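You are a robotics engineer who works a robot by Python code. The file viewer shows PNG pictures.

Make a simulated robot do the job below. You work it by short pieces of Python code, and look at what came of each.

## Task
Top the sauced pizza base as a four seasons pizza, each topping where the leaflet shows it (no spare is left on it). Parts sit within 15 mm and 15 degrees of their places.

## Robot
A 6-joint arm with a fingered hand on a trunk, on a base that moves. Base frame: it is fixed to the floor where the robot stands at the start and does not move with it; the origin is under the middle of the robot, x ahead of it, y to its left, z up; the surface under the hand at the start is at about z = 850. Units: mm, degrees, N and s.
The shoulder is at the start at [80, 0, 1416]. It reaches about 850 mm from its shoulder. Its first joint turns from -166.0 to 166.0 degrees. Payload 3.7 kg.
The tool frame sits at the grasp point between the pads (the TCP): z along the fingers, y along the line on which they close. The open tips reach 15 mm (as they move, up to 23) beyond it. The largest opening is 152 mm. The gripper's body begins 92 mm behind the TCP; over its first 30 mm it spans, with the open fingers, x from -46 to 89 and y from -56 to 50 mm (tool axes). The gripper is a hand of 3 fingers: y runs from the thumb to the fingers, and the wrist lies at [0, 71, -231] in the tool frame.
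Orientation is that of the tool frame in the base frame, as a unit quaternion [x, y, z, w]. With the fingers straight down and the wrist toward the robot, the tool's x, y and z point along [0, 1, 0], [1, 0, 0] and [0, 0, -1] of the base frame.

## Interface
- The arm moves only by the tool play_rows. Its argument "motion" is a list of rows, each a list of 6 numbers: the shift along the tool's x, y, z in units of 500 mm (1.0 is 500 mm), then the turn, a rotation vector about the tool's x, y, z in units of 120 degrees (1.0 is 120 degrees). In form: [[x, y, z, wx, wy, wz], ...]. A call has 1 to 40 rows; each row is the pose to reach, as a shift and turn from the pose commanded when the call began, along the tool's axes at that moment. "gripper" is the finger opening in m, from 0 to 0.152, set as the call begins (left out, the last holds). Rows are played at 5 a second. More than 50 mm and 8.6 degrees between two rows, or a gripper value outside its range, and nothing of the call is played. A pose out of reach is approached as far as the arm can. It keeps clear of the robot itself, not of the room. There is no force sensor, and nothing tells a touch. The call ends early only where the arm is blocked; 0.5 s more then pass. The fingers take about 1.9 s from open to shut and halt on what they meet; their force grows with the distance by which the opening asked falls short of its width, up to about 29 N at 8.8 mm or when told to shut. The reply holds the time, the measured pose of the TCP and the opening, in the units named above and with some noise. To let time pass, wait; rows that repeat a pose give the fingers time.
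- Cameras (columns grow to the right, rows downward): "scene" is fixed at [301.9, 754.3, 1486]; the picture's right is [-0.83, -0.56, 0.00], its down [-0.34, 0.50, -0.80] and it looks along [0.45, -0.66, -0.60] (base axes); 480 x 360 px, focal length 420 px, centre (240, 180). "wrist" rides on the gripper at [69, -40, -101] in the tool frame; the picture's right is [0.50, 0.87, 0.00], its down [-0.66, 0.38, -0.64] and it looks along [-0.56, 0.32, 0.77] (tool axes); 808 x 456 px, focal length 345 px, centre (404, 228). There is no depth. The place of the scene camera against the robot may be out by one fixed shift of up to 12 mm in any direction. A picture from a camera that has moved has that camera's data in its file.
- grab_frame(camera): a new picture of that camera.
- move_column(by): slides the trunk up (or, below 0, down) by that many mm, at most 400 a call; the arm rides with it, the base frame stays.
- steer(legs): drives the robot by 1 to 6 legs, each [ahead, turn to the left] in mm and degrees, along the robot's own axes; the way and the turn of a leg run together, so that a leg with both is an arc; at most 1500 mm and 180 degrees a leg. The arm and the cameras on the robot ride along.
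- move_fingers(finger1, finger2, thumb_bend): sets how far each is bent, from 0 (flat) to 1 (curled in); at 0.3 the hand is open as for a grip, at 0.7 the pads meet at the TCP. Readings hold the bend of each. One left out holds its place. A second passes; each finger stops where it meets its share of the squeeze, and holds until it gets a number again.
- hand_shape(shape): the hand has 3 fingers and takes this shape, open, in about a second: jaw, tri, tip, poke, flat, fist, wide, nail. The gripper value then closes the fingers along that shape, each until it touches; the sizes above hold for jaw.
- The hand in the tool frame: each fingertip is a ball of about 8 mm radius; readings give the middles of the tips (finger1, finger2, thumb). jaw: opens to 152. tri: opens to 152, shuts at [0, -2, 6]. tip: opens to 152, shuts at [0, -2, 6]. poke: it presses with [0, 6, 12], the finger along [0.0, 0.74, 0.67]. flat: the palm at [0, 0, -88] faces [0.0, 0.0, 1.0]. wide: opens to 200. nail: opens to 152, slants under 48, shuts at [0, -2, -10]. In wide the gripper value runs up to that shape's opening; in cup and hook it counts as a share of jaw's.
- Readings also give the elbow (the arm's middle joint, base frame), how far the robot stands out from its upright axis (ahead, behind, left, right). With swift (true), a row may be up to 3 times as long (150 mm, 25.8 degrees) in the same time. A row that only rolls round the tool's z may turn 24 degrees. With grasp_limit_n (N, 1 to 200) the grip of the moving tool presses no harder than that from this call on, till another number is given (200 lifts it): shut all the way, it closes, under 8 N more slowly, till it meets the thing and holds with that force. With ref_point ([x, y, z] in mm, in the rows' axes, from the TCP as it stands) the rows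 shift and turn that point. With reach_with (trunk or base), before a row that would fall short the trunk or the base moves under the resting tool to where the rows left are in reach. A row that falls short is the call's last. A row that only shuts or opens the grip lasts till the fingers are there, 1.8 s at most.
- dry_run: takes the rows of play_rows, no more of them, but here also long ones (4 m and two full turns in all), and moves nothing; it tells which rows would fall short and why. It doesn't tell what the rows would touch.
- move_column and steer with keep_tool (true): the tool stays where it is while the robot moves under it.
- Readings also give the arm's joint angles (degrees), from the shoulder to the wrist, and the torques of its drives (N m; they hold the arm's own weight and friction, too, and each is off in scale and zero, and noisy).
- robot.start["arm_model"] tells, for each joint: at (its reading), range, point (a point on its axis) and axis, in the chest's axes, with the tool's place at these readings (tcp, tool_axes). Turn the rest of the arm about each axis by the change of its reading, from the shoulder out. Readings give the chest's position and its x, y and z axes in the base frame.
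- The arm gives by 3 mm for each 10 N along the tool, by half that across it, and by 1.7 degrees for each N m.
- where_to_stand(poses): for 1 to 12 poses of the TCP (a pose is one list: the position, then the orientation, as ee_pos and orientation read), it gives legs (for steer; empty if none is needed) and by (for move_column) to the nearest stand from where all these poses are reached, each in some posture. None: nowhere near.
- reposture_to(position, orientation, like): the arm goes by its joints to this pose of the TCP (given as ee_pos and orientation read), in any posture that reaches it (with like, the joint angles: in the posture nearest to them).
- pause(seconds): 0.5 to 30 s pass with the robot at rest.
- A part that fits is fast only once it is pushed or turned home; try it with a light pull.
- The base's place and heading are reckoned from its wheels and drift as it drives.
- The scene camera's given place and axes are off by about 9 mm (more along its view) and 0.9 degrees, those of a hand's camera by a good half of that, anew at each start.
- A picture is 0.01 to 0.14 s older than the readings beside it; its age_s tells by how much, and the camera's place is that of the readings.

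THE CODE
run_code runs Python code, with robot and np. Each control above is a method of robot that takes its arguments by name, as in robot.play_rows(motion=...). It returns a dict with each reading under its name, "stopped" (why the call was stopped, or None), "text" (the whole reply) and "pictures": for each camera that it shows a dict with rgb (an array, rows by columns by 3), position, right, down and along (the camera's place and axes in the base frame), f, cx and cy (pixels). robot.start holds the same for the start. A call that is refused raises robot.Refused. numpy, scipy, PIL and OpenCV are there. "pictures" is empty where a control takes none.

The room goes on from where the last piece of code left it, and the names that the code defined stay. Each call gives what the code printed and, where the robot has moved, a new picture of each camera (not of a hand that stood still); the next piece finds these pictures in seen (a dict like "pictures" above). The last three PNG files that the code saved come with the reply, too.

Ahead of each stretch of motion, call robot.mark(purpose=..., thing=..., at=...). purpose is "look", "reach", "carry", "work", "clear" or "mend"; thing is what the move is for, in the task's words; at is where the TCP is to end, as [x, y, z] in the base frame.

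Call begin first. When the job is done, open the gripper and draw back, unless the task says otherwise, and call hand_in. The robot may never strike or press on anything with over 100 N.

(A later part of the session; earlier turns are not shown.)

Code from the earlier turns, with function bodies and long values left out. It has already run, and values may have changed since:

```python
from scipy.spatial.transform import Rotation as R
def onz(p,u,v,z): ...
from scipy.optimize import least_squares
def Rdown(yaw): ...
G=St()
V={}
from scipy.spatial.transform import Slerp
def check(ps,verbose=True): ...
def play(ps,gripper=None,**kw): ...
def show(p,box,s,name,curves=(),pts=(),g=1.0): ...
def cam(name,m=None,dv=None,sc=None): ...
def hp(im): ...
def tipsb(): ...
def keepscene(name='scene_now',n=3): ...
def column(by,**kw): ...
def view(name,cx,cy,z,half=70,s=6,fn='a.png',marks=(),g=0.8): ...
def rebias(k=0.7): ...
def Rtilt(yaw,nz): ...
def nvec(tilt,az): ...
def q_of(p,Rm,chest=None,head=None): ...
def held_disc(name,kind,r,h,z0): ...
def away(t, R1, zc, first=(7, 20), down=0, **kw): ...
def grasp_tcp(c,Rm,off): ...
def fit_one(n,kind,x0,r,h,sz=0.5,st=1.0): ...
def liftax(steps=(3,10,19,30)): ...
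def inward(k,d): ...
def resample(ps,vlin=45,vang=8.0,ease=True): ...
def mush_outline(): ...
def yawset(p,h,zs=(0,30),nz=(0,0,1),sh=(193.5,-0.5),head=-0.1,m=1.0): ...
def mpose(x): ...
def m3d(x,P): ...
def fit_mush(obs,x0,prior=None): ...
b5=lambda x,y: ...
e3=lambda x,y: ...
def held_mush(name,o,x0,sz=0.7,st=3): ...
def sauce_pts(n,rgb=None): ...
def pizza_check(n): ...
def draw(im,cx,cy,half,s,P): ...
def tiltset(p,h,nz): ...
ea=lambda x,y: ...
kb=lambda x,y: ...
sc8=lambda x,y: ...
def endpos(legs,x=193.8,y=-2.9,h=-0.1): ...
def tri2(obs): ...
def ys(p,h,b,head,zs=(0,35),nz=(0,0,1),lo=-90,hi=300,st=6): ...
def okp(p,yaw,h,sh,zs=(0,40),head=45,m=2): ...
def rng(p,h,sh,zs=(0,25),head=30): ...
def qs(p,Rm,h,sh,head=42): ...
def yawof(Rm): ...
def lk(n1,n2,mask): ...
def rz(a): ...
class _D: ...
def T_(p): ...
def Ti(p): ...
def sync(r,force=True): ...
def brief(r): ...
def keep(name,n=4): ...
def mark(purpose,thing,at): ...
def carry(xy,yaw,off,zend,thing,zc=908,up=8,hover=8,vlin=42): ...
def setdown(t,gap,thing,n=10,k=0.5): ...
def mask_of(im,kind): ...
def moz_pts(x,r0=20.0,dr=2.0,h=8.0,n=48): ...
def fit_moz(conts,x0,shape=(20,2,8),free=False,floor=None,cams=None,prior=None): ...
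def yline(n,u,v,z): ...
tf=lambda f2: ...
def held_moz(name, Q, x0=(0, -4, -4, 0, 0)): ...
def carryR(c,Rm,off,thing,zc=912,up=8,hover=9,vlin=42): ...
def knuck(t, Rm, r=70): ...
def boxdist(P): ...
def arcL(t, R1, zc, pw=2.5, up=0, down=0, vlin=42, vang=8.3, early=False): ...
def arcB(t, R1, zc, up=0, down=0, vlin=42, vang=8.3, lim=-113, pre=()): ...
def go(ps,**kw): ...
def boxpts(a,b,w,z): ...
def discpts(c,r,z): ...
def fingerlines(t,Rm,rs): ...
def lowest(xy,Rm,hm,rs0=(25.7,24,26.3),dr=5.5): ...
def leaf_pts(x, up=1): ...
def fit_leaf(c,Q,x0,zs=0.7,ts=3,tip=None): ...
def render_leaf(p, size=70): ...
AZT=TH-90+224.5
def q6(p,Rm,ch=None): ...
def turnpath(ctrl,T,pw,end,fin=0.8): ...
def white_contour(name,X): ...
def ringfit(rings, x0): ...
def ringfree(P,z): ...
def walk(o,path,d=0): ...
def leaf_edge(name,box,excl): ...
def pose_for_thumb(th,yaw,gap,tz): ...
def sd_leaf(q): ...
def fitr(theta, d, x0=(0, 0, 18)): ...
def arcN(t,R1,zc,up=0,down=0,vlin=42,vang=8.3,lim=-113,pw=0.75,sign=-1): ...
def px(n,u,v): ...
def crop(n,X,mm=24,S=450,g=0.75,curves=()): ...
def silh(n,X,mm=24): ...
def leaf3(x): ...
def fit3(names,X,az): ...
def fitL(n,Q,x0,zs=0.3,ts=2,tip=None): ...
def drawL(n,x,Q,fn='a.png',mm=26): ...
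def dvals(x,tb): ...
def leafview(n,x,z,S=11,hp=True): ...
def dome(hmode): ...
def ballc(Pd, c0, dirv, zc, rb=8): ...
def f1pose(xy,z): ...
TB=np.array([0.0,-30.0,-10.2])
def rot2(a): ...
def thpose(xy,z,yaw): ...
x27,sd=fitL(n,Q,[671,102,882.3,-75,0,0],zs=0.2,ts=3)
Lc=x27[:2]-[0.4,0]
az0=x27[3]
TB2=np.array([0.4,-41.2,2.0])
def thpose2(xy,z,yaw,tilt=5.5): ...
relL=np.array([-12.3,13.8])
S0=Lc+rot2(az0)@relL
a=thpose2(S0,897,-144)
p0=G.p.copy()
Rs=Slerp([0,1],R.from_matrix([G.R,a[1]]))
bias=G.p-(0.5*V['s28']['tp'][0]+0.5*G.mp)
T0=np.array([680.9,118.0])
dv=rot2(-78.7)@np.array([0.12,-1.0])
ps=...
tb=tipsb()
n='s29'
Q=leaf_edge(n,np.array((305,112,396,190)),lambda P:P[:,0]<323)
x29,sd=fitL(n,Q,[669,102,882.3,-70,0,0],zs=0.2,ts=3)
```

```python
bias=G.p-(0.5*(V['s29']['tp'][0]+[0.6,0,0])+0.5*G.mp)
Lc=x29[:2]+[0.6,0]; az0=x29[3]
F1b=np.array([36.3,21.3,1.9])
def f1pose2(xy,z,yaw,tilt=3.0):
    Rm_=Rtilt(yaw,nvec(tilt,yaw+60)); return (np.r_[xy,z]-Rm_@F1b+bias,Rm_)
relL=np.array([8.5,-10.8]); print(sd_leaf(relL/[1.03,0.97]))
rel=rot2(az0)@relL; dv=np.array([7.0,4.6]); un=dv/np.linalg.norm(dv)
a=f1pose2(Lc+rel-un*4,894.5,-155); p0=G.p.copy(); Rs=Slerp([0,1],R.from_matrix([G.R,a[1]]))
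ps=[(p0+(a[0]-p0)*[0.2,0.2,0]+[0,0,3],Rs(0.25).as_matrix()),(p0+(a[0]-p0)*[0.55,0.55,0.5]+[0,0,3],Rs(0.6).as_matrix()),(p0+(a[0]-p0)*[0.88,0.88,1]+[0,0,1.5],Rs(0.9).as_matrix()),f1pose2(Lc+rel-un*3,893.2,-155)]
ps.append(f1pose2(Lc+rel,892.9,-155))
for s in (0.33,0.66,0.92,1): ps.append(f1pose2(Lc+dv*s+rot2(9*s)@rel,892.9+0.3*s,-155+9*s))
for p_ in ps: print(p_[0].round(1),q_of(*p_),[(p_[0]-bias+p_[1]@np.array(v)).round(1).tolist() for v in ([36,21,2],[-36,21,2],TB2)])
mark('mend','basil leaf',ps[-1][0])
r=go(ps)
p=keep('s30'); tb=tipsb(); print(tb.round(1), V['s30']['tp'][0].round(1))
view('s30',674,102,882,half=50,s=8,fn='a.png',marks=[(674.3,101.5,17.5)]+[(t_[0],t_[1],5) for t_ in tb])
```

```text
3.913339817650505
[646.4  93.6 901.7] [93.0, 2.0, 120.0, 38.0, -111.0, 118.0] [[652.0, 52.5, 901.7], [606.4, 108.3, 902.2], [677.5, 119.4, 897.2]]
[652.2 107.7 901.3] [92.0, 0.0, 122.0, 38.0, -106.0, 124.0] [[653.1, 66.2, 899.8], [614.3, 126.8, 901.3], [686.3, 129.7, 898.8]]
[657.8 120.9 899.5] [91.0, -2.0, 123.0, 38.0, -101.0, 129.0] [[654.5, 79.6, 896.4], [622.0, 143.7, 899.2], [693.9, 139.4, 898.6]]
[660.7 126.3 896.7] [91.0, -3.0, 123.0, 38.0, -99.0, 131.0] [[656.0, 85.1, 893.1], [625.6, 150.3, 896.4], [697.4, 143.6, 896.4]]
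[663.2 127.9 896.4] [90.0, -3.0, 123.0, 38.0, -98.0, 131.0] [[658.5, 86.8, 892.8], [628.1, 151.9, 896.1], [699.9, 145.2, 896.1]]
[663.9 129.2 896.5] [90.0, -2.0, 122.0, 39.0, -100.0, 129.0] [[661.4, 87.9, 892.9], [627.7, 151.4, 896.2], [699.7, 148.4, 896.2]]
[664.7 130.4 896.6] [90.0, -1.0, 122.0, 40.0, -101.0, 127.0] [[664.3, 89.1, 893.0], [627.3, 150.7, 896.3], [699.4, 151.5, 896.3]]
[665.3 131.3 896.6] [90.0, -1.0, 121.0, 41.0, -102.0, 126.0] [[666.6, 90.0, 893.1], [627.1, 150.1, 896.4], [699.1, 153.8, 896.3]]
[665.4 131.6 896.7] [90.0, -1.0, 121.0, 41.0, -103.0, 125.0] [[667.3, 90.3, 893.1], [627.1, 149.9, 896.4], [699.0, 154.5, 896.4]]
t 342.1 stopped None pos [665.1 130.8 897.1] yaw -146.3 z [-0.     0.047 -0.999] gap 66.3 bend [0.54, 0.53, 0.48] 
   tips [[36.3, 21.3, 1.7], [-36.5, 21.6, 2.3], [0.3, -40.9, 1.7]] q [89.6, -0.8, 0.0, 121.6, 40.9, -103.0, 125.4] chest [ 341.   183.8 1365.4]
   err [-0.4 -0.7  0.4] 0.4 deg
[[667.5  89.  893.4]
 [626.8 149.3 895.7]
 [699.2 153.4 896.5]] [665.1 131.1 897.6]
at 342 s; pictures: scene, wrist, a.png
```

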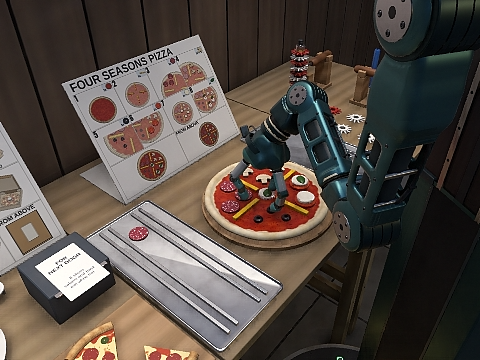

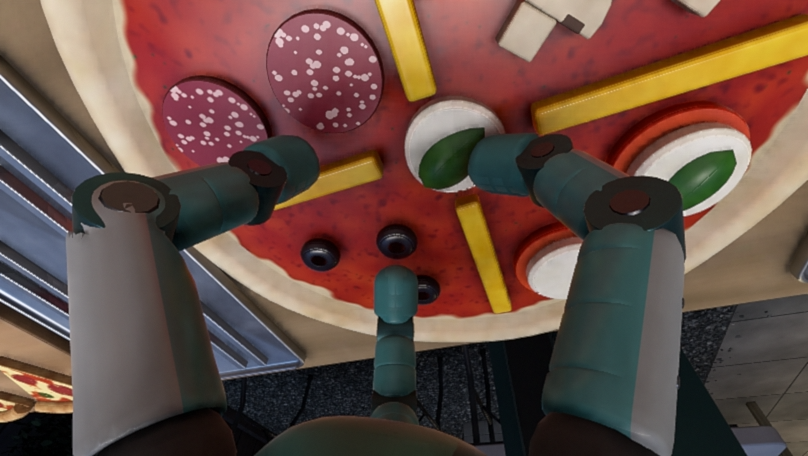

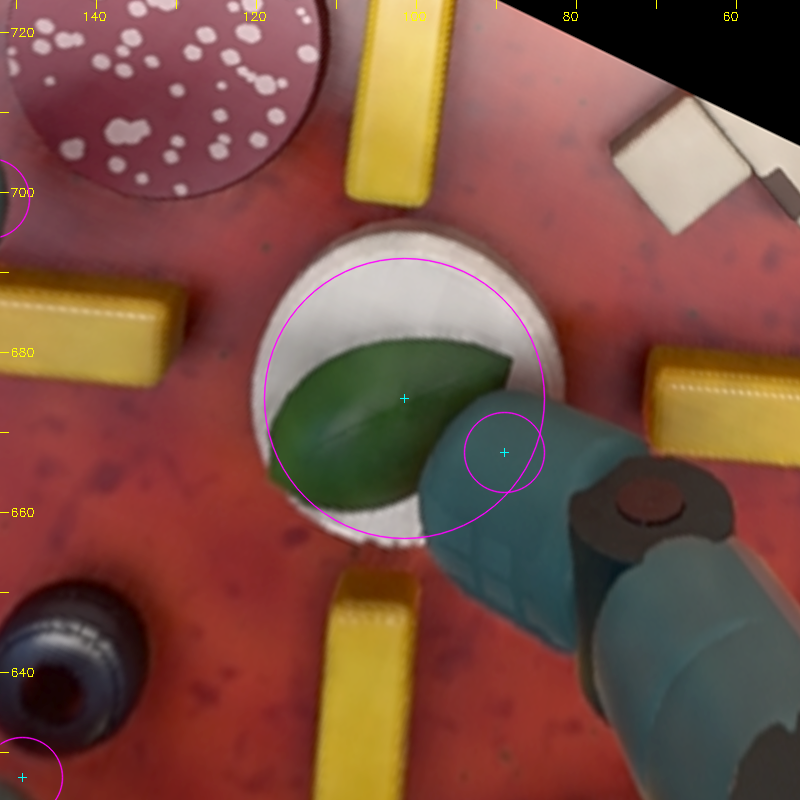

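```python
n='s30'; Q=leaf_edge(n,np.array((408,118,496,200)),lambda P:(P[:,0]>465)&(P[:,1]>136))
x30,sd=fitL(n,Q,[672,103,882.3,-65,0,0],zs=0.2,ts=3,tip=np.array([485,127.5])); print(x30.round(1),round(sd,3),dvals(x30,tb))
s=keepscene('sc4'); 
for nm,uv in (('bottom right',(240,134)),('bottom left',(125.5,203.5))): print(nm,onz(s,uv[0],uv[1],850).round(0))
print('b1 in scene',onz(s,279,144,855).round(0))
for yw in (-210,-200,-190): print(yw,[q_of(np.array([775,-135,z]),Rdown(yw)) for z in (846,870)])
for d in (0,40,80,100):
    print(d,[q_of(np.array([590,73,z]),Rdown(yw),G.chest+[0,0,d]) for yw,z in ((-123,888),(-123,903),(-140,903))], q_of(np.array([775,-135,868+d]),Rdown(-200),G.chest+[0,0,d]))
```

```text
[672.  103.1 882.3 -65.7   2.6   2.2] 0.19 [([11.0, -10.0], 4.5), ([-60.7, -22.2], 48.4), ([-34.6, 45.5], 45.4)]
bottom right [ 898. -126.  850.]
bottom left [943. 284. 850.]
b1 in scene [ 772. -135.  855.]
-210 [[99.0, 32.0, 62.0, 13.0, -56.0, 159.0], [99.0, 32.0, 67.0, 12.0, -61.0, 161.0]]
-200 [[100.0, 33.0, 60.0, 21.0, -58.0, 146.0], [100.0, 33.0, 65.0, 20.0, -63.0, 148.0]]
-190 [[102.0, 35.0, 57.0, 28.0, -62.0, 134.0], [102.0, 34.0, 62.0, 26.0, -66.0, 136.0]]
0 [[107.0, 0.0, 118.0, 47.0, -125.0, 94.0], [107.0, 1.0, 121.0, 49.0, -128.0, 97.0], [109.0, -2.0, 124.0, 46.0, -118.0, 108.0]] [100.0, 33.0, 65.0, 20.0, -63.0, 148.0]
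40 [[107.0, -2.0, 111.0, 43.0, -119.0, 86.0], [107.0, -1.0, 114.0, 44.0, -122.0, 89.0], [109.0, -4.0, 118.0, 43.0, -112.0, 101.0]] [100.0, 33.0, 65.0, 20.0, -63.0, 148.0]
80 [[107.0, -2.0, 103.0, 40.0, -113.0, 80.0], [107.0, -2.0, 107.0, 41.0, -115.0, 82.0], [109.0, -6.0, 110.0, 41.0, -105.0, 95.0]] [100.0, 33.0, 65.0, 20.0, -63.0, 148.0]
100 [[107.0, -3.0, 99.0, 39.0, -109.0, 77.0], [107.0, -3.0, 102.0, 40.0, -112.0, 79.0], [109.0, -6.0, 106.0, 41.0, -102.0, 92.0]] [100.0, 33.0, 65.0, 20.0, -63.0, 148.0]
at 342 s; pictures: none, as the robot has not moved
```

```python
G.p=G.p+0.5*(V['s30']['tp'][0]*0.5+G.mp*0.5-G.p)
mark('reach','basil leaf',[774.4,-135.2,852])
ps=arcN([774.4,-135.2,870],Rdown(-200),925,up=12,down=4,vlin=42,vang=8.2)
for p_ in ps: print(p_[0].round(0),round(yawof(p_[1])),q_of(*p_))
r=go(ps,gripper=33,grasp_limit_n=200)
p=keep('s31'); tb=tipsb(); print(tb.round(1), V['s31']['tp'][0].round(1))
Q=silh('s31',np.array([776,-134,854.])); x31,sd=fitL('s31',Q,[776,-134,853.3,65,0,0]); print(x31.round(1),sd,dvals(x31,tb))
drawL('s31',x31,Q)
s=keepscene('sc5'); show(s,(200,150,335,250),9,'b.png',g=0.8)
```

```text
bump 0 rows 10
[670. 119. 915.] -149 [91.0, 2.0, 122.0, 41.0, -105.0, 129.0]
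[685.  84. 922.] -156 [93.0, 6.0, 119.0, 39.0, -103.0, 132.0]
[699.  49. 924.] -163 [96.0, 10.0, 114.0, 36.0, -100.0, 135.0]
[714.  13. 925.] -170 [97.0, 14.0, 108.0, 33.0, -96.0, 137.0]
[728. -22. 922.] -177 [98.0, 18.0, 102.0, 30.0, -91.0, 140.0]
[742. -57. 917.] 176 [99.0, 22.0, 94.0, 27.0, -85.0, 143.0]
[756. -91. 907.] 169 [100.0, 27.0, 84.0, 23.0, -78.0, 146.0]
[ 769. -123.  890.] 163 [100.0, 31.0, 73.0, 21.0, -70.0, 148.0]
[ 774. -134.  875.] 160 [101.0, 33.0, 67.0, 20.0, -64.0, 149.0]
[ 774. -135.  870.] 160 [101.0, 33.0, 65.0, 20.0, -63.0, 148.0]
t 344.4 stopped None pos [ 775.7 -135.3  869.3] yaw 159.9 z [ 0.005  0.004 -1.   ] gap 31.6 bend [0.67, 0.67, 0.53] 
   tips [[21.4, 11.6, -10.0], [-21.2, 12.4, -9.8], [-0.1, -25.0, -9.8]] q [100.4, 33.3, 0.0, 64.6, 20.3, -62.9, 148.1] chest [ 340.8  183.9 1365.4]
   err [ 1.3 -0.1 -0.7] 0.4 deg
[[ 757.4 -151.5  879.2]
 [ 771.3 -111.2  879.2]
 [ 799.2 -143.9  879.2]] [ 774.9 -135.2  869.2]
[ 775.5 -135.   853.4   62.8   -1.7    0.6] 0.28739565373918086 [([-22.9, 8.5], 9.6), ([19.3, 14.6], 13.0), ([3.0, -25.1], 16.3)]
at 344 s; pictures: scene, wrist, a.png, b.png
```

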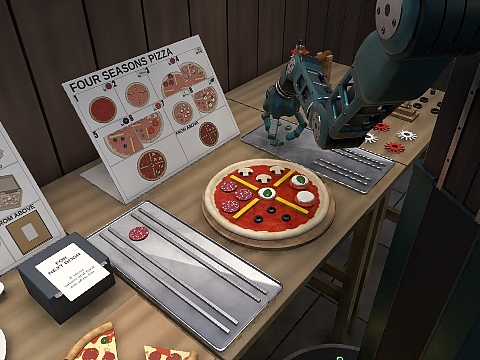

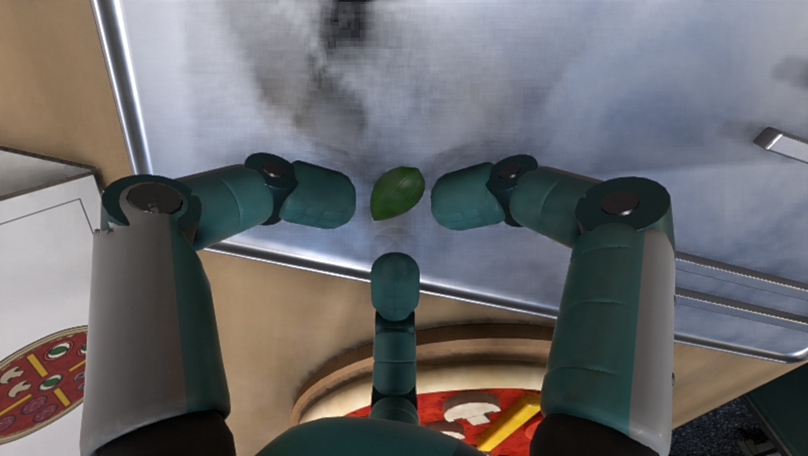

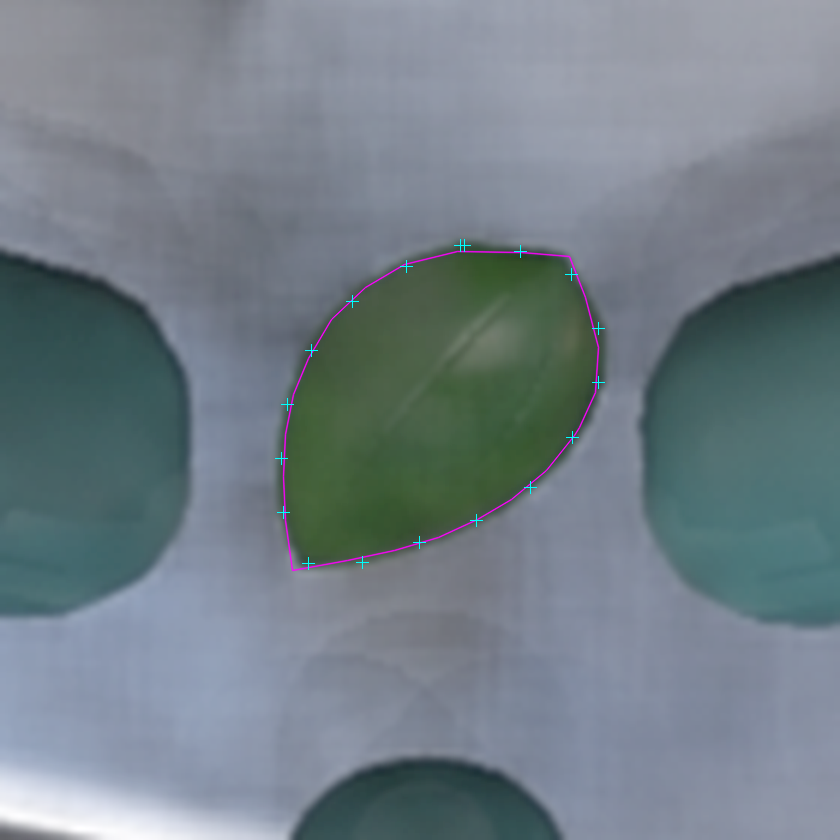

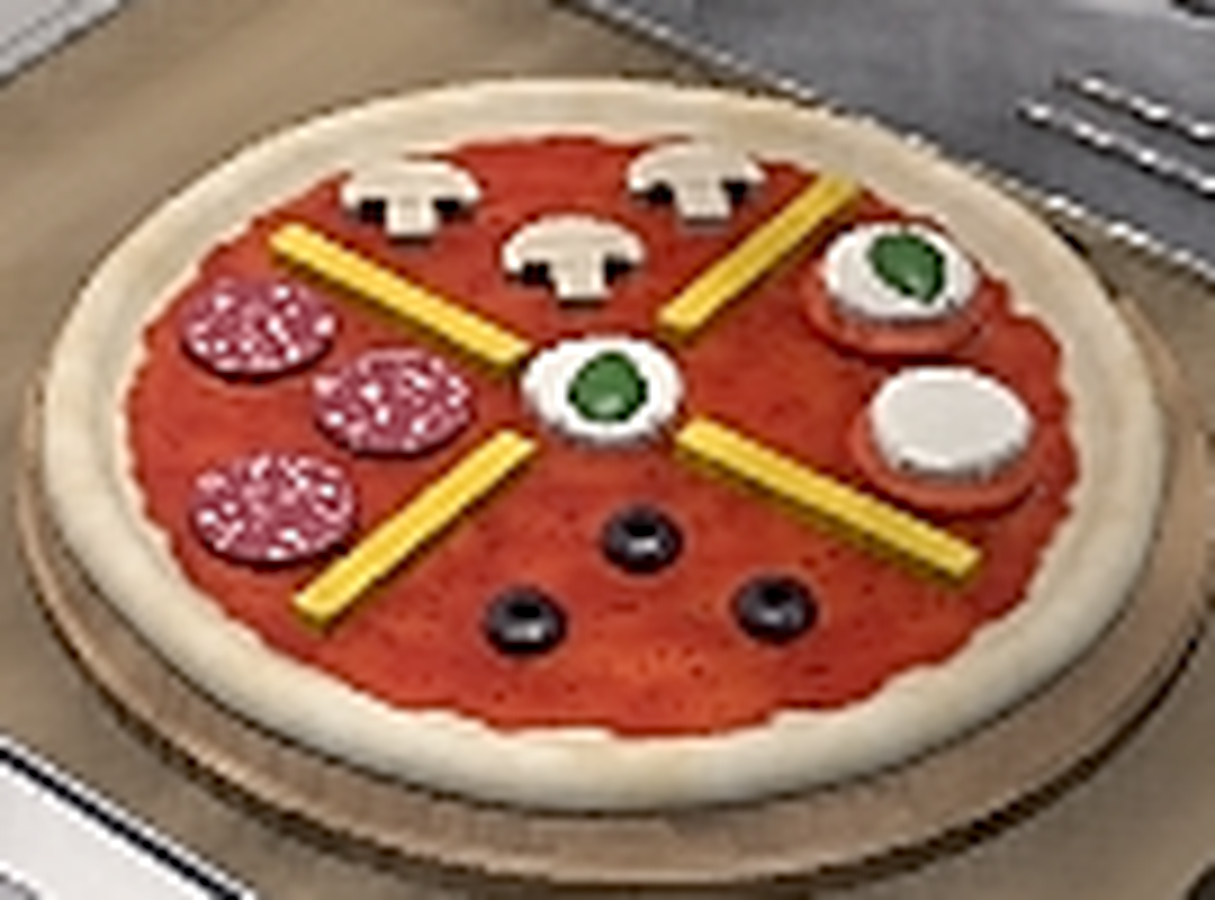

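```python
G.p=G.p+0.7*(V['s31']['tp'][0]*0.5+G.mp*0.5-G.p)
t=np.array([772.6,-136.0,847.3])
r=go([(np.r_[t[:2],z],G.R.copy()) for z in (863,856,851.5,848.5,847.3)])
p=keep('s32'); tb=tipsb(); print(tb.round(1), V['s32']['tp'][0].round(1)); print(r['joint torques'])
Q=silh('s32',np.array([775.5,-135,854.])); x32,sd=fitL('s32',Q,[775.5,-135,853.3,64,0,0]); print(x32.round(1),sd,dvals(x32,tb))
show(p,(320,140,470,300),6,'a.png',g=0.55)
```

```text
t 345.6 stopped None pos [ 772.7 -136.3  851.9] yaw 160.0 z [ 0.008 -0.004 -1.   ] gap 33.2 bend [0.67, 0.68, 0.53] 
   tips [[21.4, 11.6, -10.0], [-20.6, 12.0, -11.6], [-0.1, -25.0, -9.8]] q [100.9, 32.9, 0.0, 61.5, 21.4, -59.4, 145.9] chest [ 340.   185.3 1363.8]
   err [ 0.1 -0.3  4.6] 0.5 deg
[[ 754.4 -152.4  861.8]
 [ 768.3 -112.8  863.4]
 [ 796.1 -144.7  861.9]] [ 772.  -136.3  852.2]
[-0.23, 7.45, -0.35, 2.08, -0.22, -0.13, 0.31]
[ 775.9 -134.5  853.4   62.8   -2.     1.3] 0.32026528959123163 [([-25.8, 10.9], 13.4), ([15.8, 16.6], 12.7), ([0.1, -22.7], 13.4)]
at 346 s; pictures: scene, wrist, a.png
```

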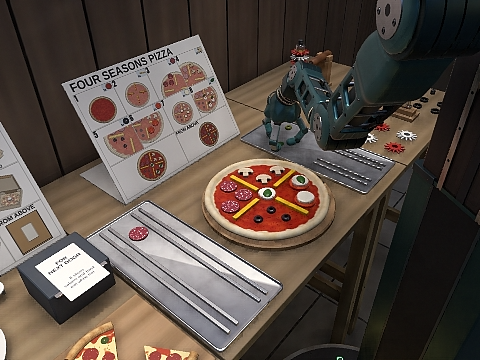

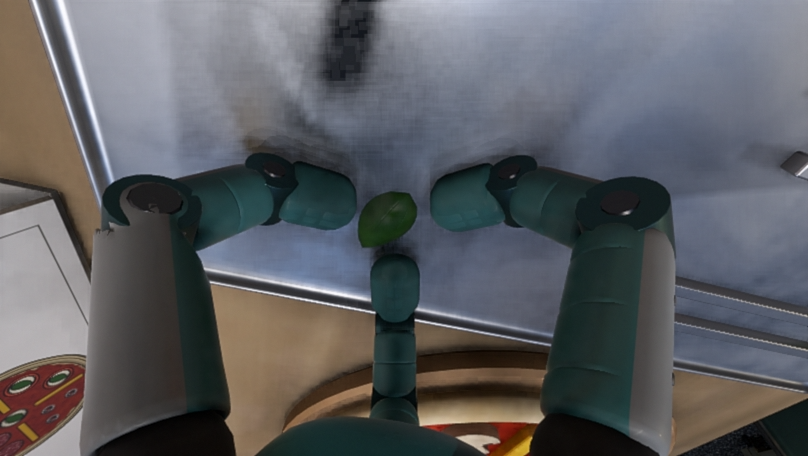

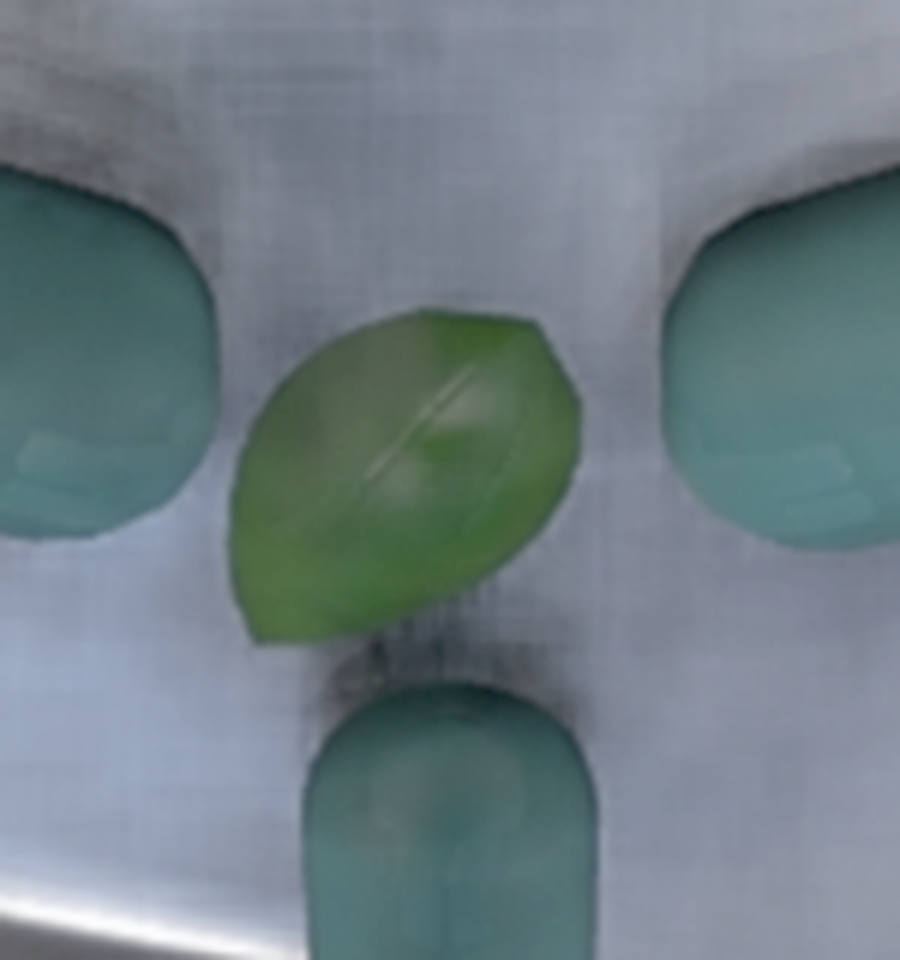

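```python
r=play([(G.p+[0,0,-0.6],G.R.copy())]*3,gripper=0,grasp_limit_n=200)
p=keep('s33'); tb=tipsb(); print(tb.round(1), V['s33']['tp'][0].round(1)); print(r['joint torques'])
show(p,(320,140,470,300),6,'a.png',g=0.55)
```

```text
t 346.7 stopped None pos [ 772.9 -137.7  852. ] yaw 160.2 z [ 0.01  -0.007 -1.   ] gap 18.0 bend [0.71, 0.71, 0.58] 
   tips [[14.6, 8.7, -9.6], [-15.6, 7.9, -10.2], [-0.4, -15.7, -10.4]] q [100.9, 32.9, 0.0, 61.4, 21.4, -59.2, 145.9] chest [ 339.5  185.5 1363.7]
   err [ 0.3 -1.7  5.3] 0.7 deg
[[ 759.7 -148.4  861.5]
 [ 770.7 -120.3  862. ]
 [ 787.7 -142.6  862.6]] [ 772.5 -137.   852.5]
[-0.31, 7.13, -0.16, 1.28, -0.06, -0.02, 0.23]
at 347 s; pictures: scene, wrist, a.png
```

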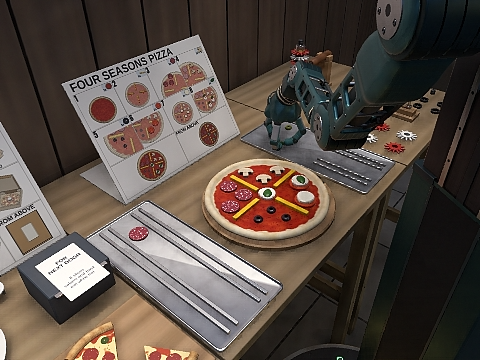

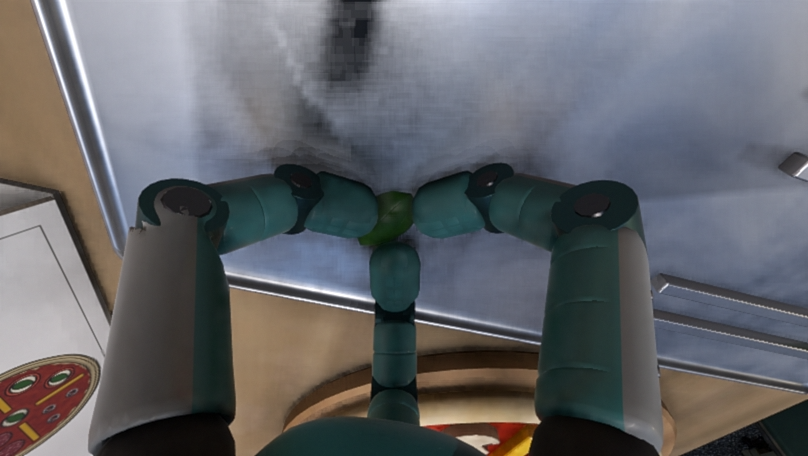

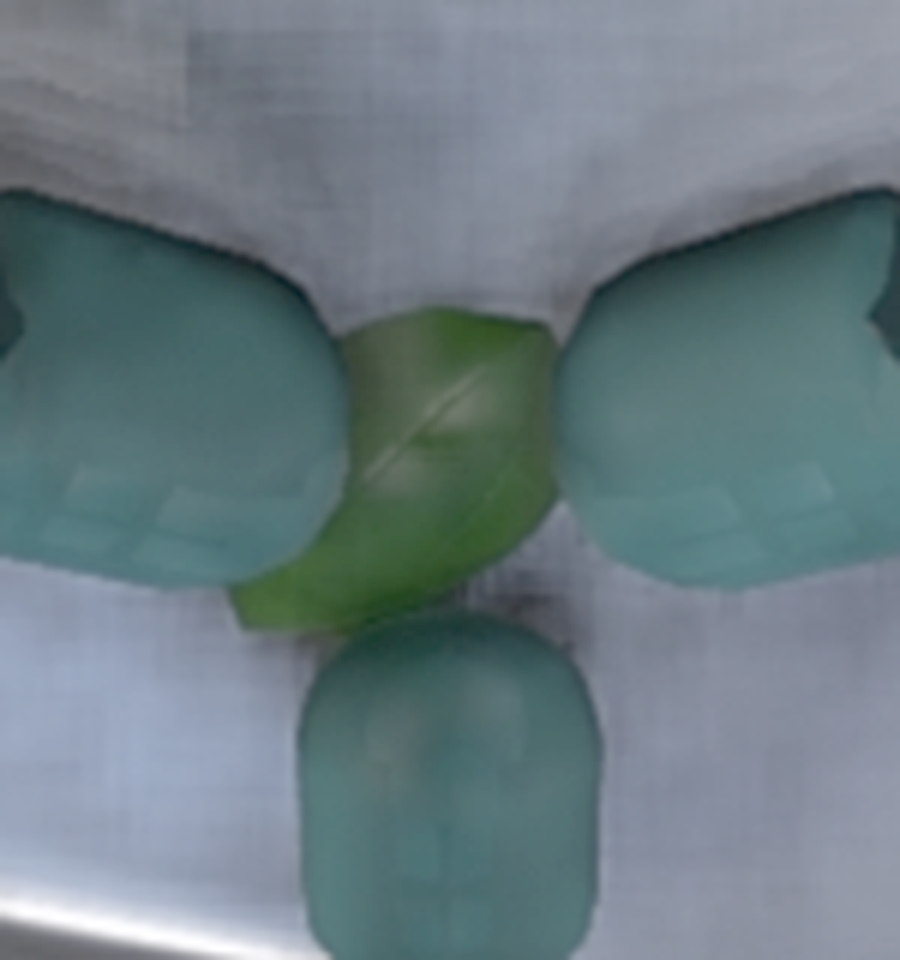

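```python
n='s33'
Q=leaf_edge(n,np.array((350,184,422,252)),lambda P:((P[:,0]<381)&(P[:,1]>196)&(P[:,1]<239))|((P[:,0]>410)&(P[:,1]>196)&(P[:,1]<225))|((P[:,0]>377)&(P[:,0]<394)&(P[:,1]>240)))
tbb=tb+np.r_[(V[n]['tp'][0]-V[n]['tcp'])[:2],0]
for z0 in (852.5,854,856):
    x33,sd=fitL(n,Q,[775,-136,z0,60,0,0],ts=20,tip=np.array([320+242/6,140+630/6])); print(x33.round(1),round(sd,3),dvals(x33,tbb))
x33,sd=fitL(n,Q,[775,-136,853.3,60,0,0],ts=20,tip=np.array([320+242/6,140+630/6])); drawL(n,x33,Q)
n='s32'; Q=leaf_edge(n,np.array((350,184,424,254)),lambda P:np.zeros(len(P),bool))
xx,sd=fitL(n,Q,[775,-136,853.3,63,0,0],ts=20,tip=np.array([320+253/6,140+645/6])); print('before',xx.round(1),round(sd,3))
```

```text
[ 776.3 -135.   852.5   60.2   -0.6    0.7] 0.263 [([-19.4, 8.4], 6.9), ([10.5, 12.9], 6.7), ([-0.4, -13.0], 3.4)]
[ 776.5 -136.2  854.    61.2    0.9   -0.2] 0.272 [([-18.4, 9.5], 6.7), ([11.6, 13.4], 7.7), ([0.2, -12.2], 2.8)]
[ 776.7 -137.7  856.    62.4    2.6   -1.5] 0.286 [([-17.0, 10.8], 6.5), ([13.1, 14.1], 9.1), ([1.2, -11.3], 2.0)]
before [ 775.9 -134.5  853.3   63.7   -0.8    2.3] 0.145
at 347 s; pictures: a.png
```

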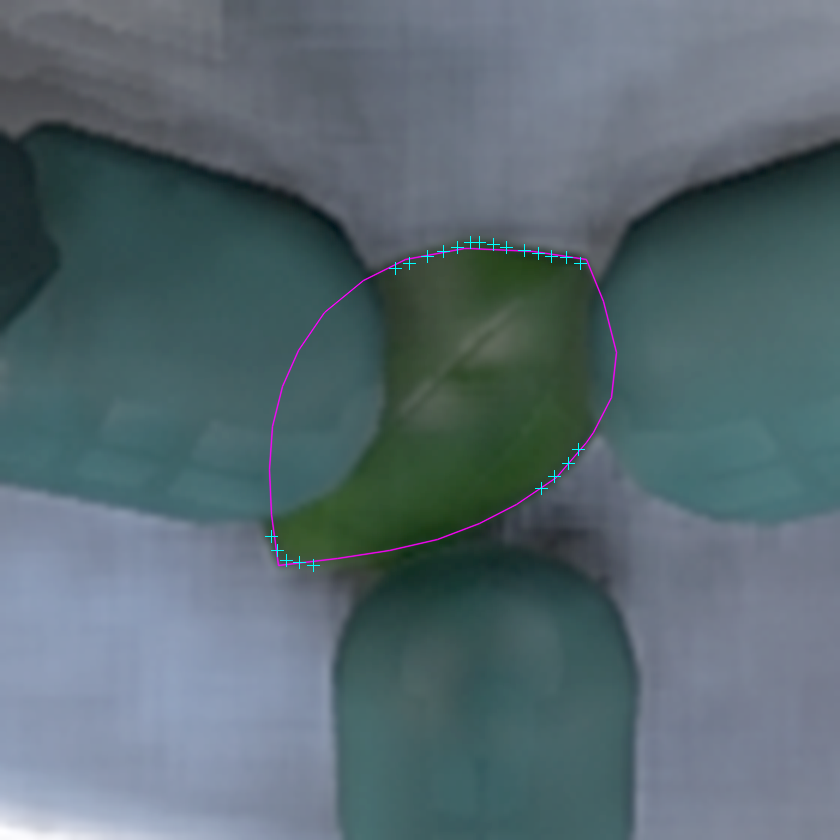

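```python
mark('carry','basil leaf',[590,73,889])
t=G.p.copy(); r=play([(t+[0,0,dz],G.R.copy()) for dz in (4,7,11,16,22)],gripper=14.5,grasp_limit_n=10)
p=keep('s34'); tb=tipsb(); print(tb.round(1), V['s34']['tp'][0].round(1))
show(p,(320,140,470,300),6,'a.png',g=0.55)
```

```text
t 348.2 stopped None pos [ 772.8 -135.8  868.9] yaw 160.0 z [ 0.003  0.002 -1.   ] gap 14.4 bend [0.72, 0.73, 0.59] 
   tips [[13.0, 7.5, -11.5], [-12.9, 6.4, -10.9], [0.0, -14.9, -10.3]] q [100.8, 32.7, 0.0, 65.9, 20.4, -63.6, 147.9] chest [ 340.5  185.3 1363.3]
   err [0.2 0.2 0.2] 0.2 deg
[[ 761.3 -145.5  880.3]
 [ 771.2 -121.5  879.8]
 [ 786.8 -140.9  879.2]] [ 771.8 -135.9  869.2]
at 348 s; pictures: scene, wrist, a.png
```

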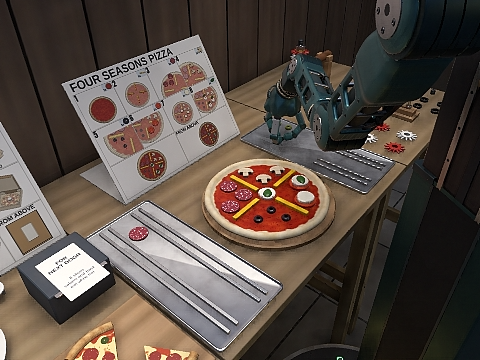

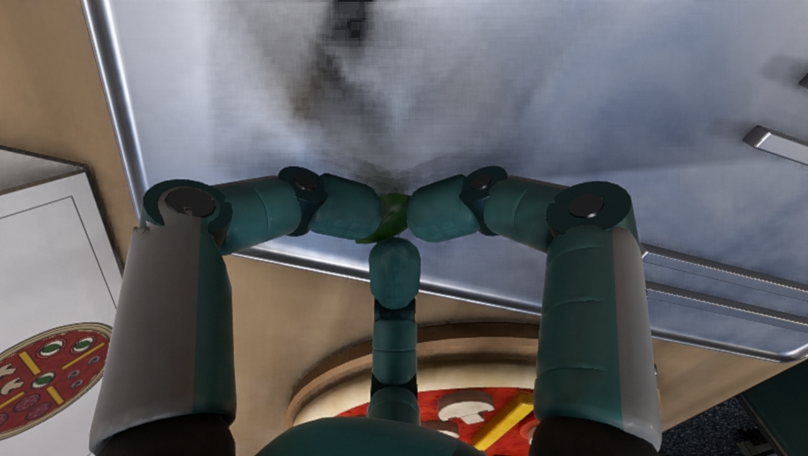

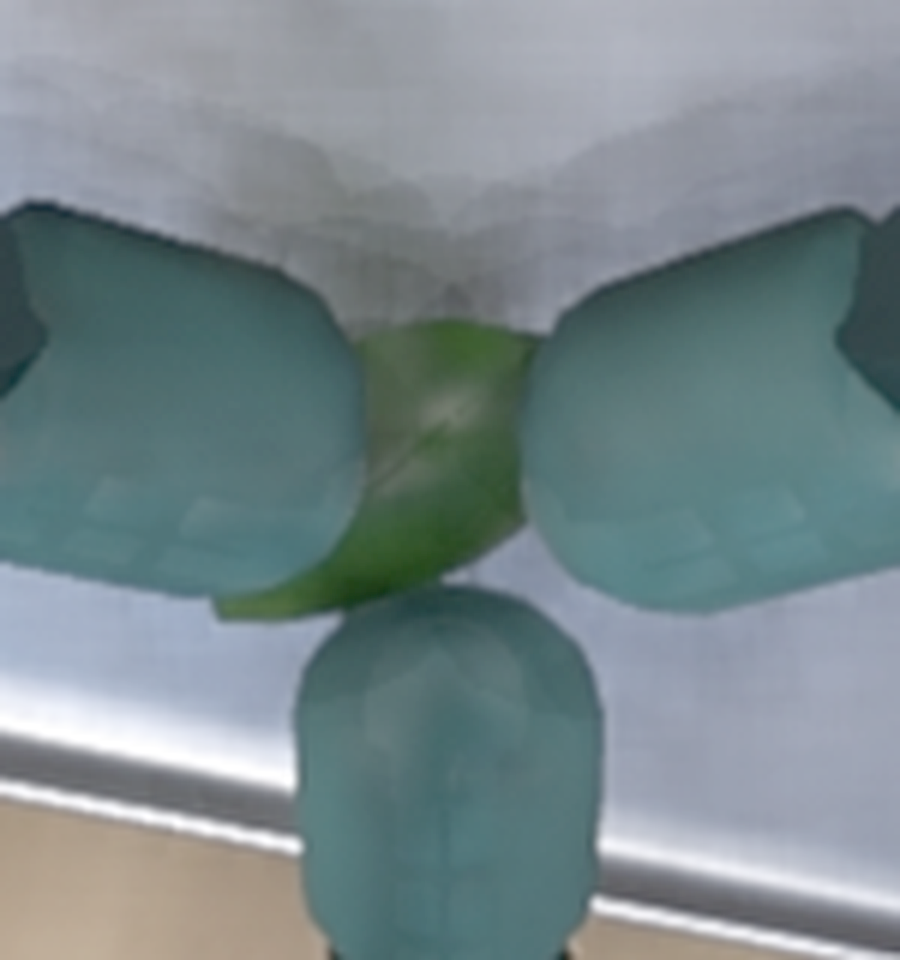

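```python
n='s34'
Q=leaf_edge(n,np.array((346,184,422,252)),lambda P:((P[:,0]<384)&(P[:,1]>197)&(P[:,1]<241))|((P[:,0]>403)&(P[:,1]>196.5)&(P[:,1]<227))|((P[:,0]>376)&(P[:,0]<394)&(P[:,1]>236)))
tbb=tb+np.r_[(V[n]['tp'][0]-V[n]['tcp'])[:2],0]
tipq=np.array([320+217/6,140+619/6])
for z0 in (868,870,872):
    x34,sd=fitL(n,Q,[775,-136,z0,56,0,0],ts=15,tip=tipq); print(x34.round(1),round(sd,3),dvals(x34,tbb))
x34,sd=fitL(n,Q,[775,-136,870,56,0,0],zs=0.7,ts=10,tip=tipq); print(x34.round(1)); drawL(n,x34,Q)
tp,tR=V[n]['tp']; LT=tR.T@(x34[:3]-tp); DAZ=x34[3]-yawof(tR); print('leaf in tool',LT.round(1),'az-yaw',DAZ,'place yaw',(AZT-DAZ+180)%360-180)
yp=(AZT-DAZ+180)%360-180
for d in (50,60,70,80,90):
    print(d,[q_of(np.array([588,69,z]),Rdown(yp),G.chest+[0,0,d]) for z in (889,903,915)])
```

```text
[ 776.3 -132.9  868.    56.1   -1.4   -5.7] 0.252 [([-19.4, 6.3], 5.6), ([6.0, 11.5], 3.5), ([-1.4, -12.3], 2.6)]
[ 776.5 -134.5  870.    57.1    0.3   -6.9] 0.266 [([-18.1, 7.6], 5.3), ([7.4, 12.4], 4.9), ([-0.4, -11.3], 1.7)]
[ 776.7 -136.1  872.    57.9    1.8   -8.1] 0.282 [([-16.7, 8.9], 5.0), ([8.8, 13.2], 6.3), ([0.7, -10.3], 0.9)]
[ 776.5 -134.5  869.9   57.1    0.3   -6.8]
leaf in tool [-2.9 -4.  -0.7] az-yaw -102.95819155677896 place yaw -128.34180844322105
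50 [[109.0, -2.0, 110.0, 43.0, -116.0, 88.0], [109.0, -2.0, 113.0, 44.0, -118.0, 91.0], [109.0, -1.0, 115.0, 45.0, -120.0, 93.0]]
60 [[109.0, -2.0, 109.0, 42.0, -114.0, 87.0], [109.0, -2.0, 111.0, 43.0, -116.0, 89.0], [109.0, -2.0, 113.0, 44.0, -118.0, 91.0]]
70 [[109.0, -3.0, 107.0, 41.0, -112.0, 85.0], [109.0, -2.0, 109.0, 42.0, -115.0, 87.0], [109.0, -2.0, 112.0, 43.0, -116.0, 89.0]]
80 [[109.0, -3.0, 105.0, 41.0, -111.0, 84.0], [109.0, -3.0, 107.0, 42.0, -113.0, 86.0], [109.0, -2.0, 110.0, 42.0, -115.0, 88.0]]
90 [[109.0, -3.0, 102.0, 40.0, -109.0, 82.0], [109.0, -3.0, 105.0, 41.0, -111.0, 84.0], [109.0, -3.0, 108.0, 42.0, -113.0, 86.0]]
at 348 s; pictures: a.png
```

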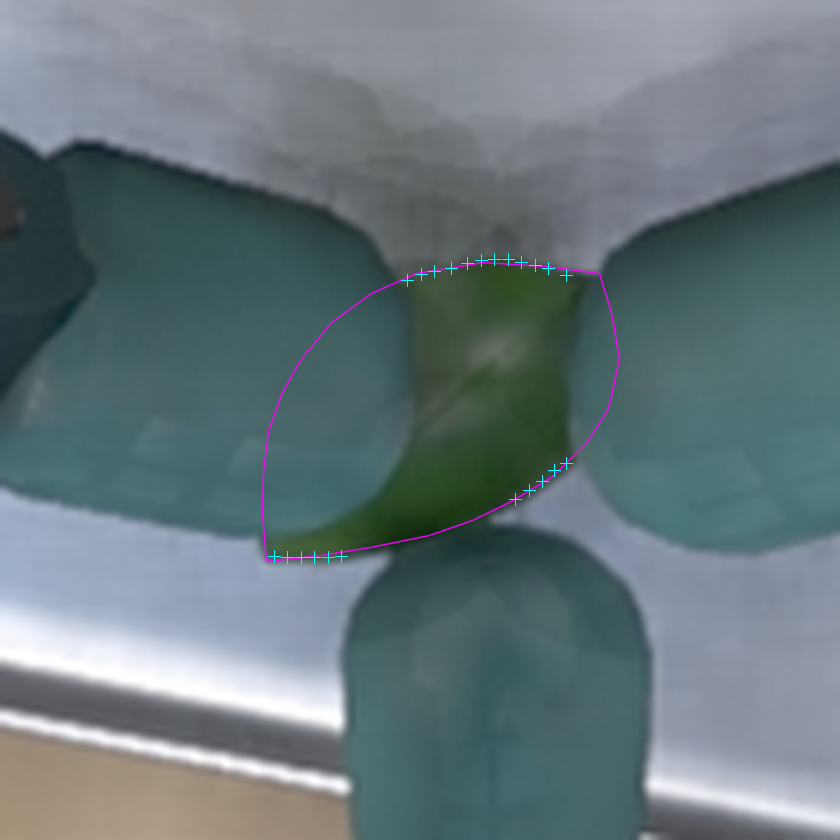

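```python
r=column(90)
rebias(0.5)
R1=Rdown(yp); thumbdir=-R1[:,1]*[1,1,0]
t=np.array([590,73.3,0])-R1@LT-thumbdir*2.5; t[2]=900
p0=G.p.copy(); Rs=Slerp([0,1],R.from_matrix([G.R,R1]))
for A in range(0,40,2):
    out=[(p0,G.R.copy())]; c1=p0+(t-p0)*[0.35,0.35,0.1]; c2=t+(p0-t)*[0.12,0.12,0]+[0,0,26]
    for s in np.linspace(0,1,41)[1:]:
        q=(1-s)**3*p0+3*(1-s)**2*s*c1+3*(1-s)*s*s*c2+s**3*t
        w=np.linalg.norm((q-p0)[:2])/np.linalg.norm((t-p0)[:2])
        out.append((q,R.from_euler('z',-A*np.sin(np.pi*w**1.4),degrees=True).as_matrix()@Rs(min(w,1)).as_matrix()))
    ps=resample(out,38,8); qq=[q_of(*p_) for p_ in ps]
    if all(x is not None and x[4]>=-113 for x in qq) and check(ps,False)==0: break
print(A)
for p_,q_ in zip(ps,qq): print(p_[0].round(0),round(yawof(p_[1])),q_)
mark('carry','basil leaf',[t[0],t[1],890])
r=go(ps)
p=keep('s35'); tb=tipsb(); print(tb.round(1), V['s35']['tp'][0].round(1))
show(p,(310,110,480,290),5,'a.png',g=0.6)
```

```text
t 349.8 stopped None pos [ 773.5 -135.4  959.7] yaw 160.0 z [ 0.003  0.002 -1.   ] gap 14.2 bend [0.72, 0.72, 0.59] 
   tips [[12.9, 6.9, -10.7], [-13.3, 8.9, -10.7], [0.0, -14.9, -10.3]] q [100.8, 32.8, 0.0, 65.6, 20.5, -63.4, 147.8] chest [ 341.1  183.8 1453.7]
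   err [0.9 0.6 1. ]
0
[ 759. -121.  958.] 165 [101.0, 29.0, 72.0, 23.0, -68.0, 143.0]
[739. -99. 955.] 173 [103.0, 25.0, 79.0, 27.0, -74.0, 136.0]
[720. -77. 951.] -179 [104.0, 21.0, 84.0, 31.0, -80.0, 129.0]
[700. -56. 947.] -172 [105.0, 17.0, 89.0, 34.0, -85.0, 123.0]
[680. -34. 942.] -164 [106.0, 13.0, 93.0, 37.0, -90.0, 116.0]
[660. -12. 936.] -156 [107.0, 10.0, 97.0, 39.0, -96.0, 110.0]
[641.   9. 929.] -149 [107.0, 6.0, 100.0, 41.0, -100.0, 103.0]
[621.  31. 921.] -141 [108.0, 3.0, 103.0, 42.0, -105.0, 97.0]
[601.  52. 911.] -133 [109.0, -0.0, 104.0, 41.0, -109.0, 89.0]
[591.  63. 903.] -129 [109.0, -2.0, 105.0, 41.0, -111.0, 85.0]
[588.  66. 900.] -128 [109.0, -3.0, 105.0, 41.0, -111.0, 84.0]
t 352.5 stopped None pos [587.5  67.4 904.3] yaw -128.1 z [ 0.001  0.004 -1.   ] gap 14.2 bend [0.72, 0.72, 0.59] 
   tips [[13.3, 8.4, -10.2], [-13.3, 8.9, -10.7], [0.0, -14.9, -10.3]] q [109.0, -2.8, 0.0, 105.4, 41.1, -111.7, 83.7] chest [ 340.9  183.9 1453.7]
   err [-0.8  1.   4.3] 0.3 deg
[[592.8  52.5 914.5]
 [571.5  68.5 915. ]
 [596.7  79.1 914.7]] [587.3  68.4 903.8]
at 352 s; pictures: scene, wrist, a.png
```

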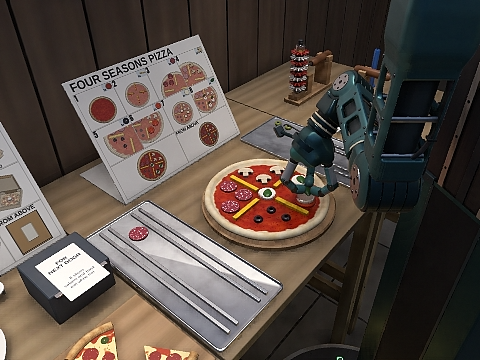

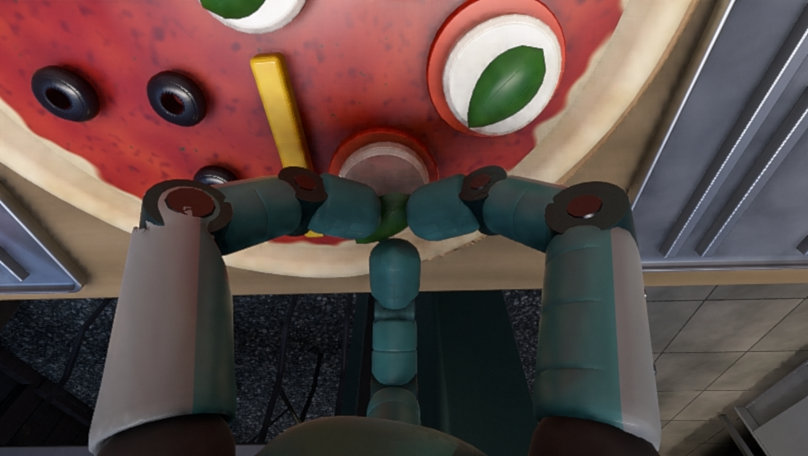

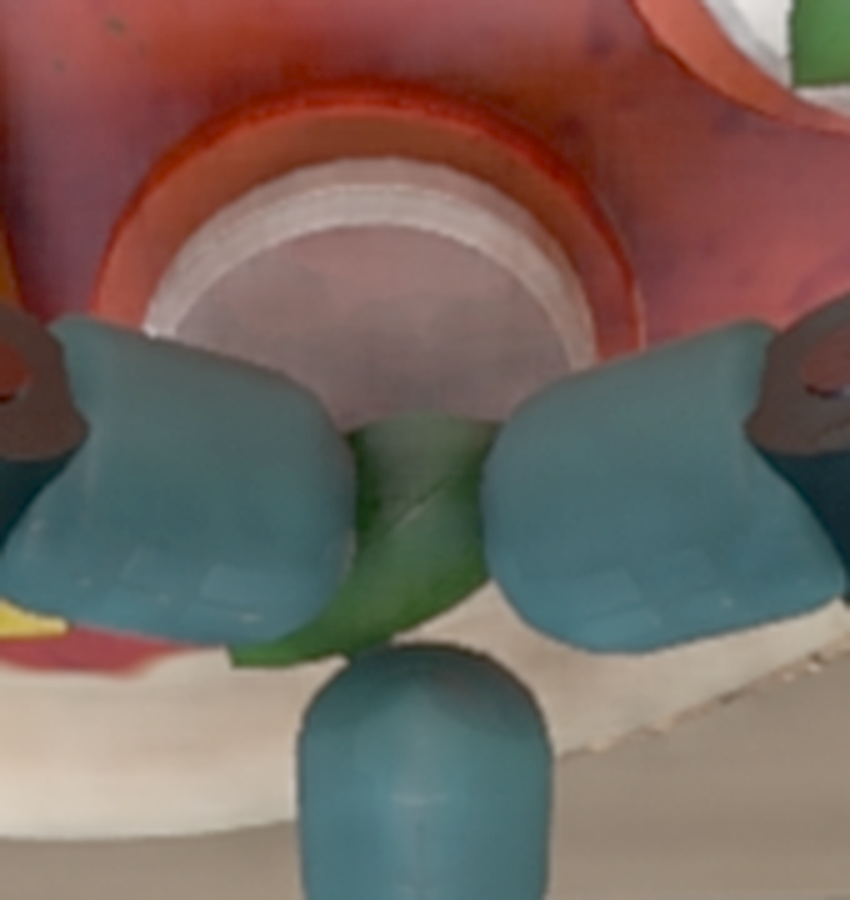

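```python
n='s35'; c=cam(n)
pts=np.array([(178,333),(215,285),(265,248),(320,229),(378,224),(440,234),(495,265),(540,310),(568,362)])/5+[310,110]
for z in (886,888,890):
    P=np.array([onz(c,q[0],q[1],z) for q in pts])[:,:2]
    s=least_squares(lambda x:np.hypot(*(P-x[:2]).T)-x[2],[590,73,17]); print(z,s.x.round(1),s.fun.std().round(2))
Q=leaf_edge(n,np.array((346,184,422,252)),lambda P:((P[:,0]<384)&(P[:,1]>197)&(P[:,1]<241))|((P[:,0]>403)&(P[:,1]>194)&(P[:,1]<227))|((P[:,0]>376)&(P[:,0]<394)&(P[:,1]>236)))
tp,tR=V[n]['tp']
x35,sd=fitL(n,Q,[589,72,tp[2]+0.7,128,0,-5],zs=0.7,ts=10,tip=np.array([310+232/5,110+665/5])); print(x35.round(1),sd); drawL(n,x35,Q)
LT=tR.T@(x35[:3]-tp); print(LT.round(1))
Q=leaf_edge(n,np.array((458,36,556,138)),lambda P:np.zeros(len(P),bool))
for z0 in (888,890):
    xx,sd=fitL(n,Q,[628,24,z0,133,0,0],ts=3); print('t1 leaf',xx.round(1),round(sd,3))
print(G.r['joint torques'])
```

```text
886 [589.1  73.1  17.5] 0.15
888 [590.4  72.8  17.2] 0.14
890 [591.7  72.5  16.9] 0.14
[587.4  72.9 904.5 127.9  -2.   -9.3] 0.2944784816381663
[-2.7 -3.6 -0.7]
t1 leaf [626.5  24.6 889.2 132.9  -1.7   6.6] 0.287
t1 leaf [626.8  24.9 890.1 133.   -1.5   4.3] 0.151
[-0.22, 2.01, -0.95, 3.7, 0.57, 0.06, 0.2]
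at 352 s; pictures: a.png
```

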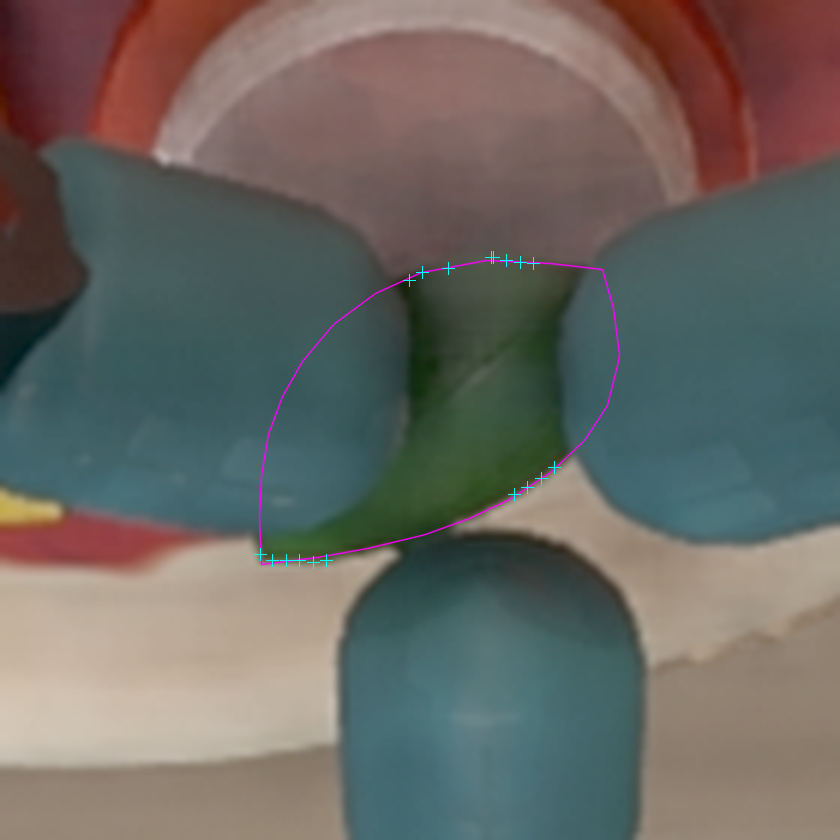

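```python
meas=0.5*(V['s35']['tp'][0]+G.mp); G.p=meas.copy()
t=meas+[1.1,-1.6,0]; t[2]=890.3
r=go([(np.r_[t[:2],z],G.R.copy()) for z in (898,893,891,890.3)])
keep('s36'); print(V['s36']['tp'][0].round(1))
assert abs(G.mp[2]-890.3)<2.2
mark('clear','basil leaf',[t[0]-10,t[1]-13,900])
r=play([(G.p.copy(),G.R.copy())],gripper=25)
p=keep('s37'); tb=tipsb(); print(tb.round(1), V['s37']['tp'][0].round(1))
show(V['s36'],(310,130,480,290),5,'a.png',g=0.6)
show(p,(310,130,480,290),5,'b.png',g=0.6)
```

```text
t 353.5 stopped None pos [588.3  64.4 888.8] yaw -128.2 z [ 0.001  0.002 -1.   ] gap 14.3 bend [0.72, 0.72, 0.59] 
   tips [[12.5, 7.5, -11.1], [-13.3, 8.9, -10.7], [0.4, -14.6, -8.6]] q [109.1, -2.5, 0.0, 101.8, 40.2, -109.2, 81.4] chest [ 340.6  184.2 1453.8]
   err [-0.2 -1.9 -1.5] 0.2 deg
[587.5  65.6 889.3]
t 354.5 stopped None pos [588.9  64.  887.1] yaw -128.2 z [ 0.001  0.002 -1.   ] gap 25.0 bend [0.7, 0.7, 0.54] 
   tips [[17.2, 10.1, -9.8], [-16.9, 9.3, -10.3], [0.4, -22.3, -9.8]] q [109.1, -2.5, 0.0, 101.6, 40.2, -109.1, 81.3] chest [ 340.8  184.  1453.7]
   err [ 0.4 -2.3 -3.2] 0.2 deg
[[596.2  45.4 896.9]
 [569.9  67.2 897.4]
 [603.   81.3 896.9]] [588.6  64.7 887.3]
at 355 s; pictures: scene, wrist, a.png, b.png
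```

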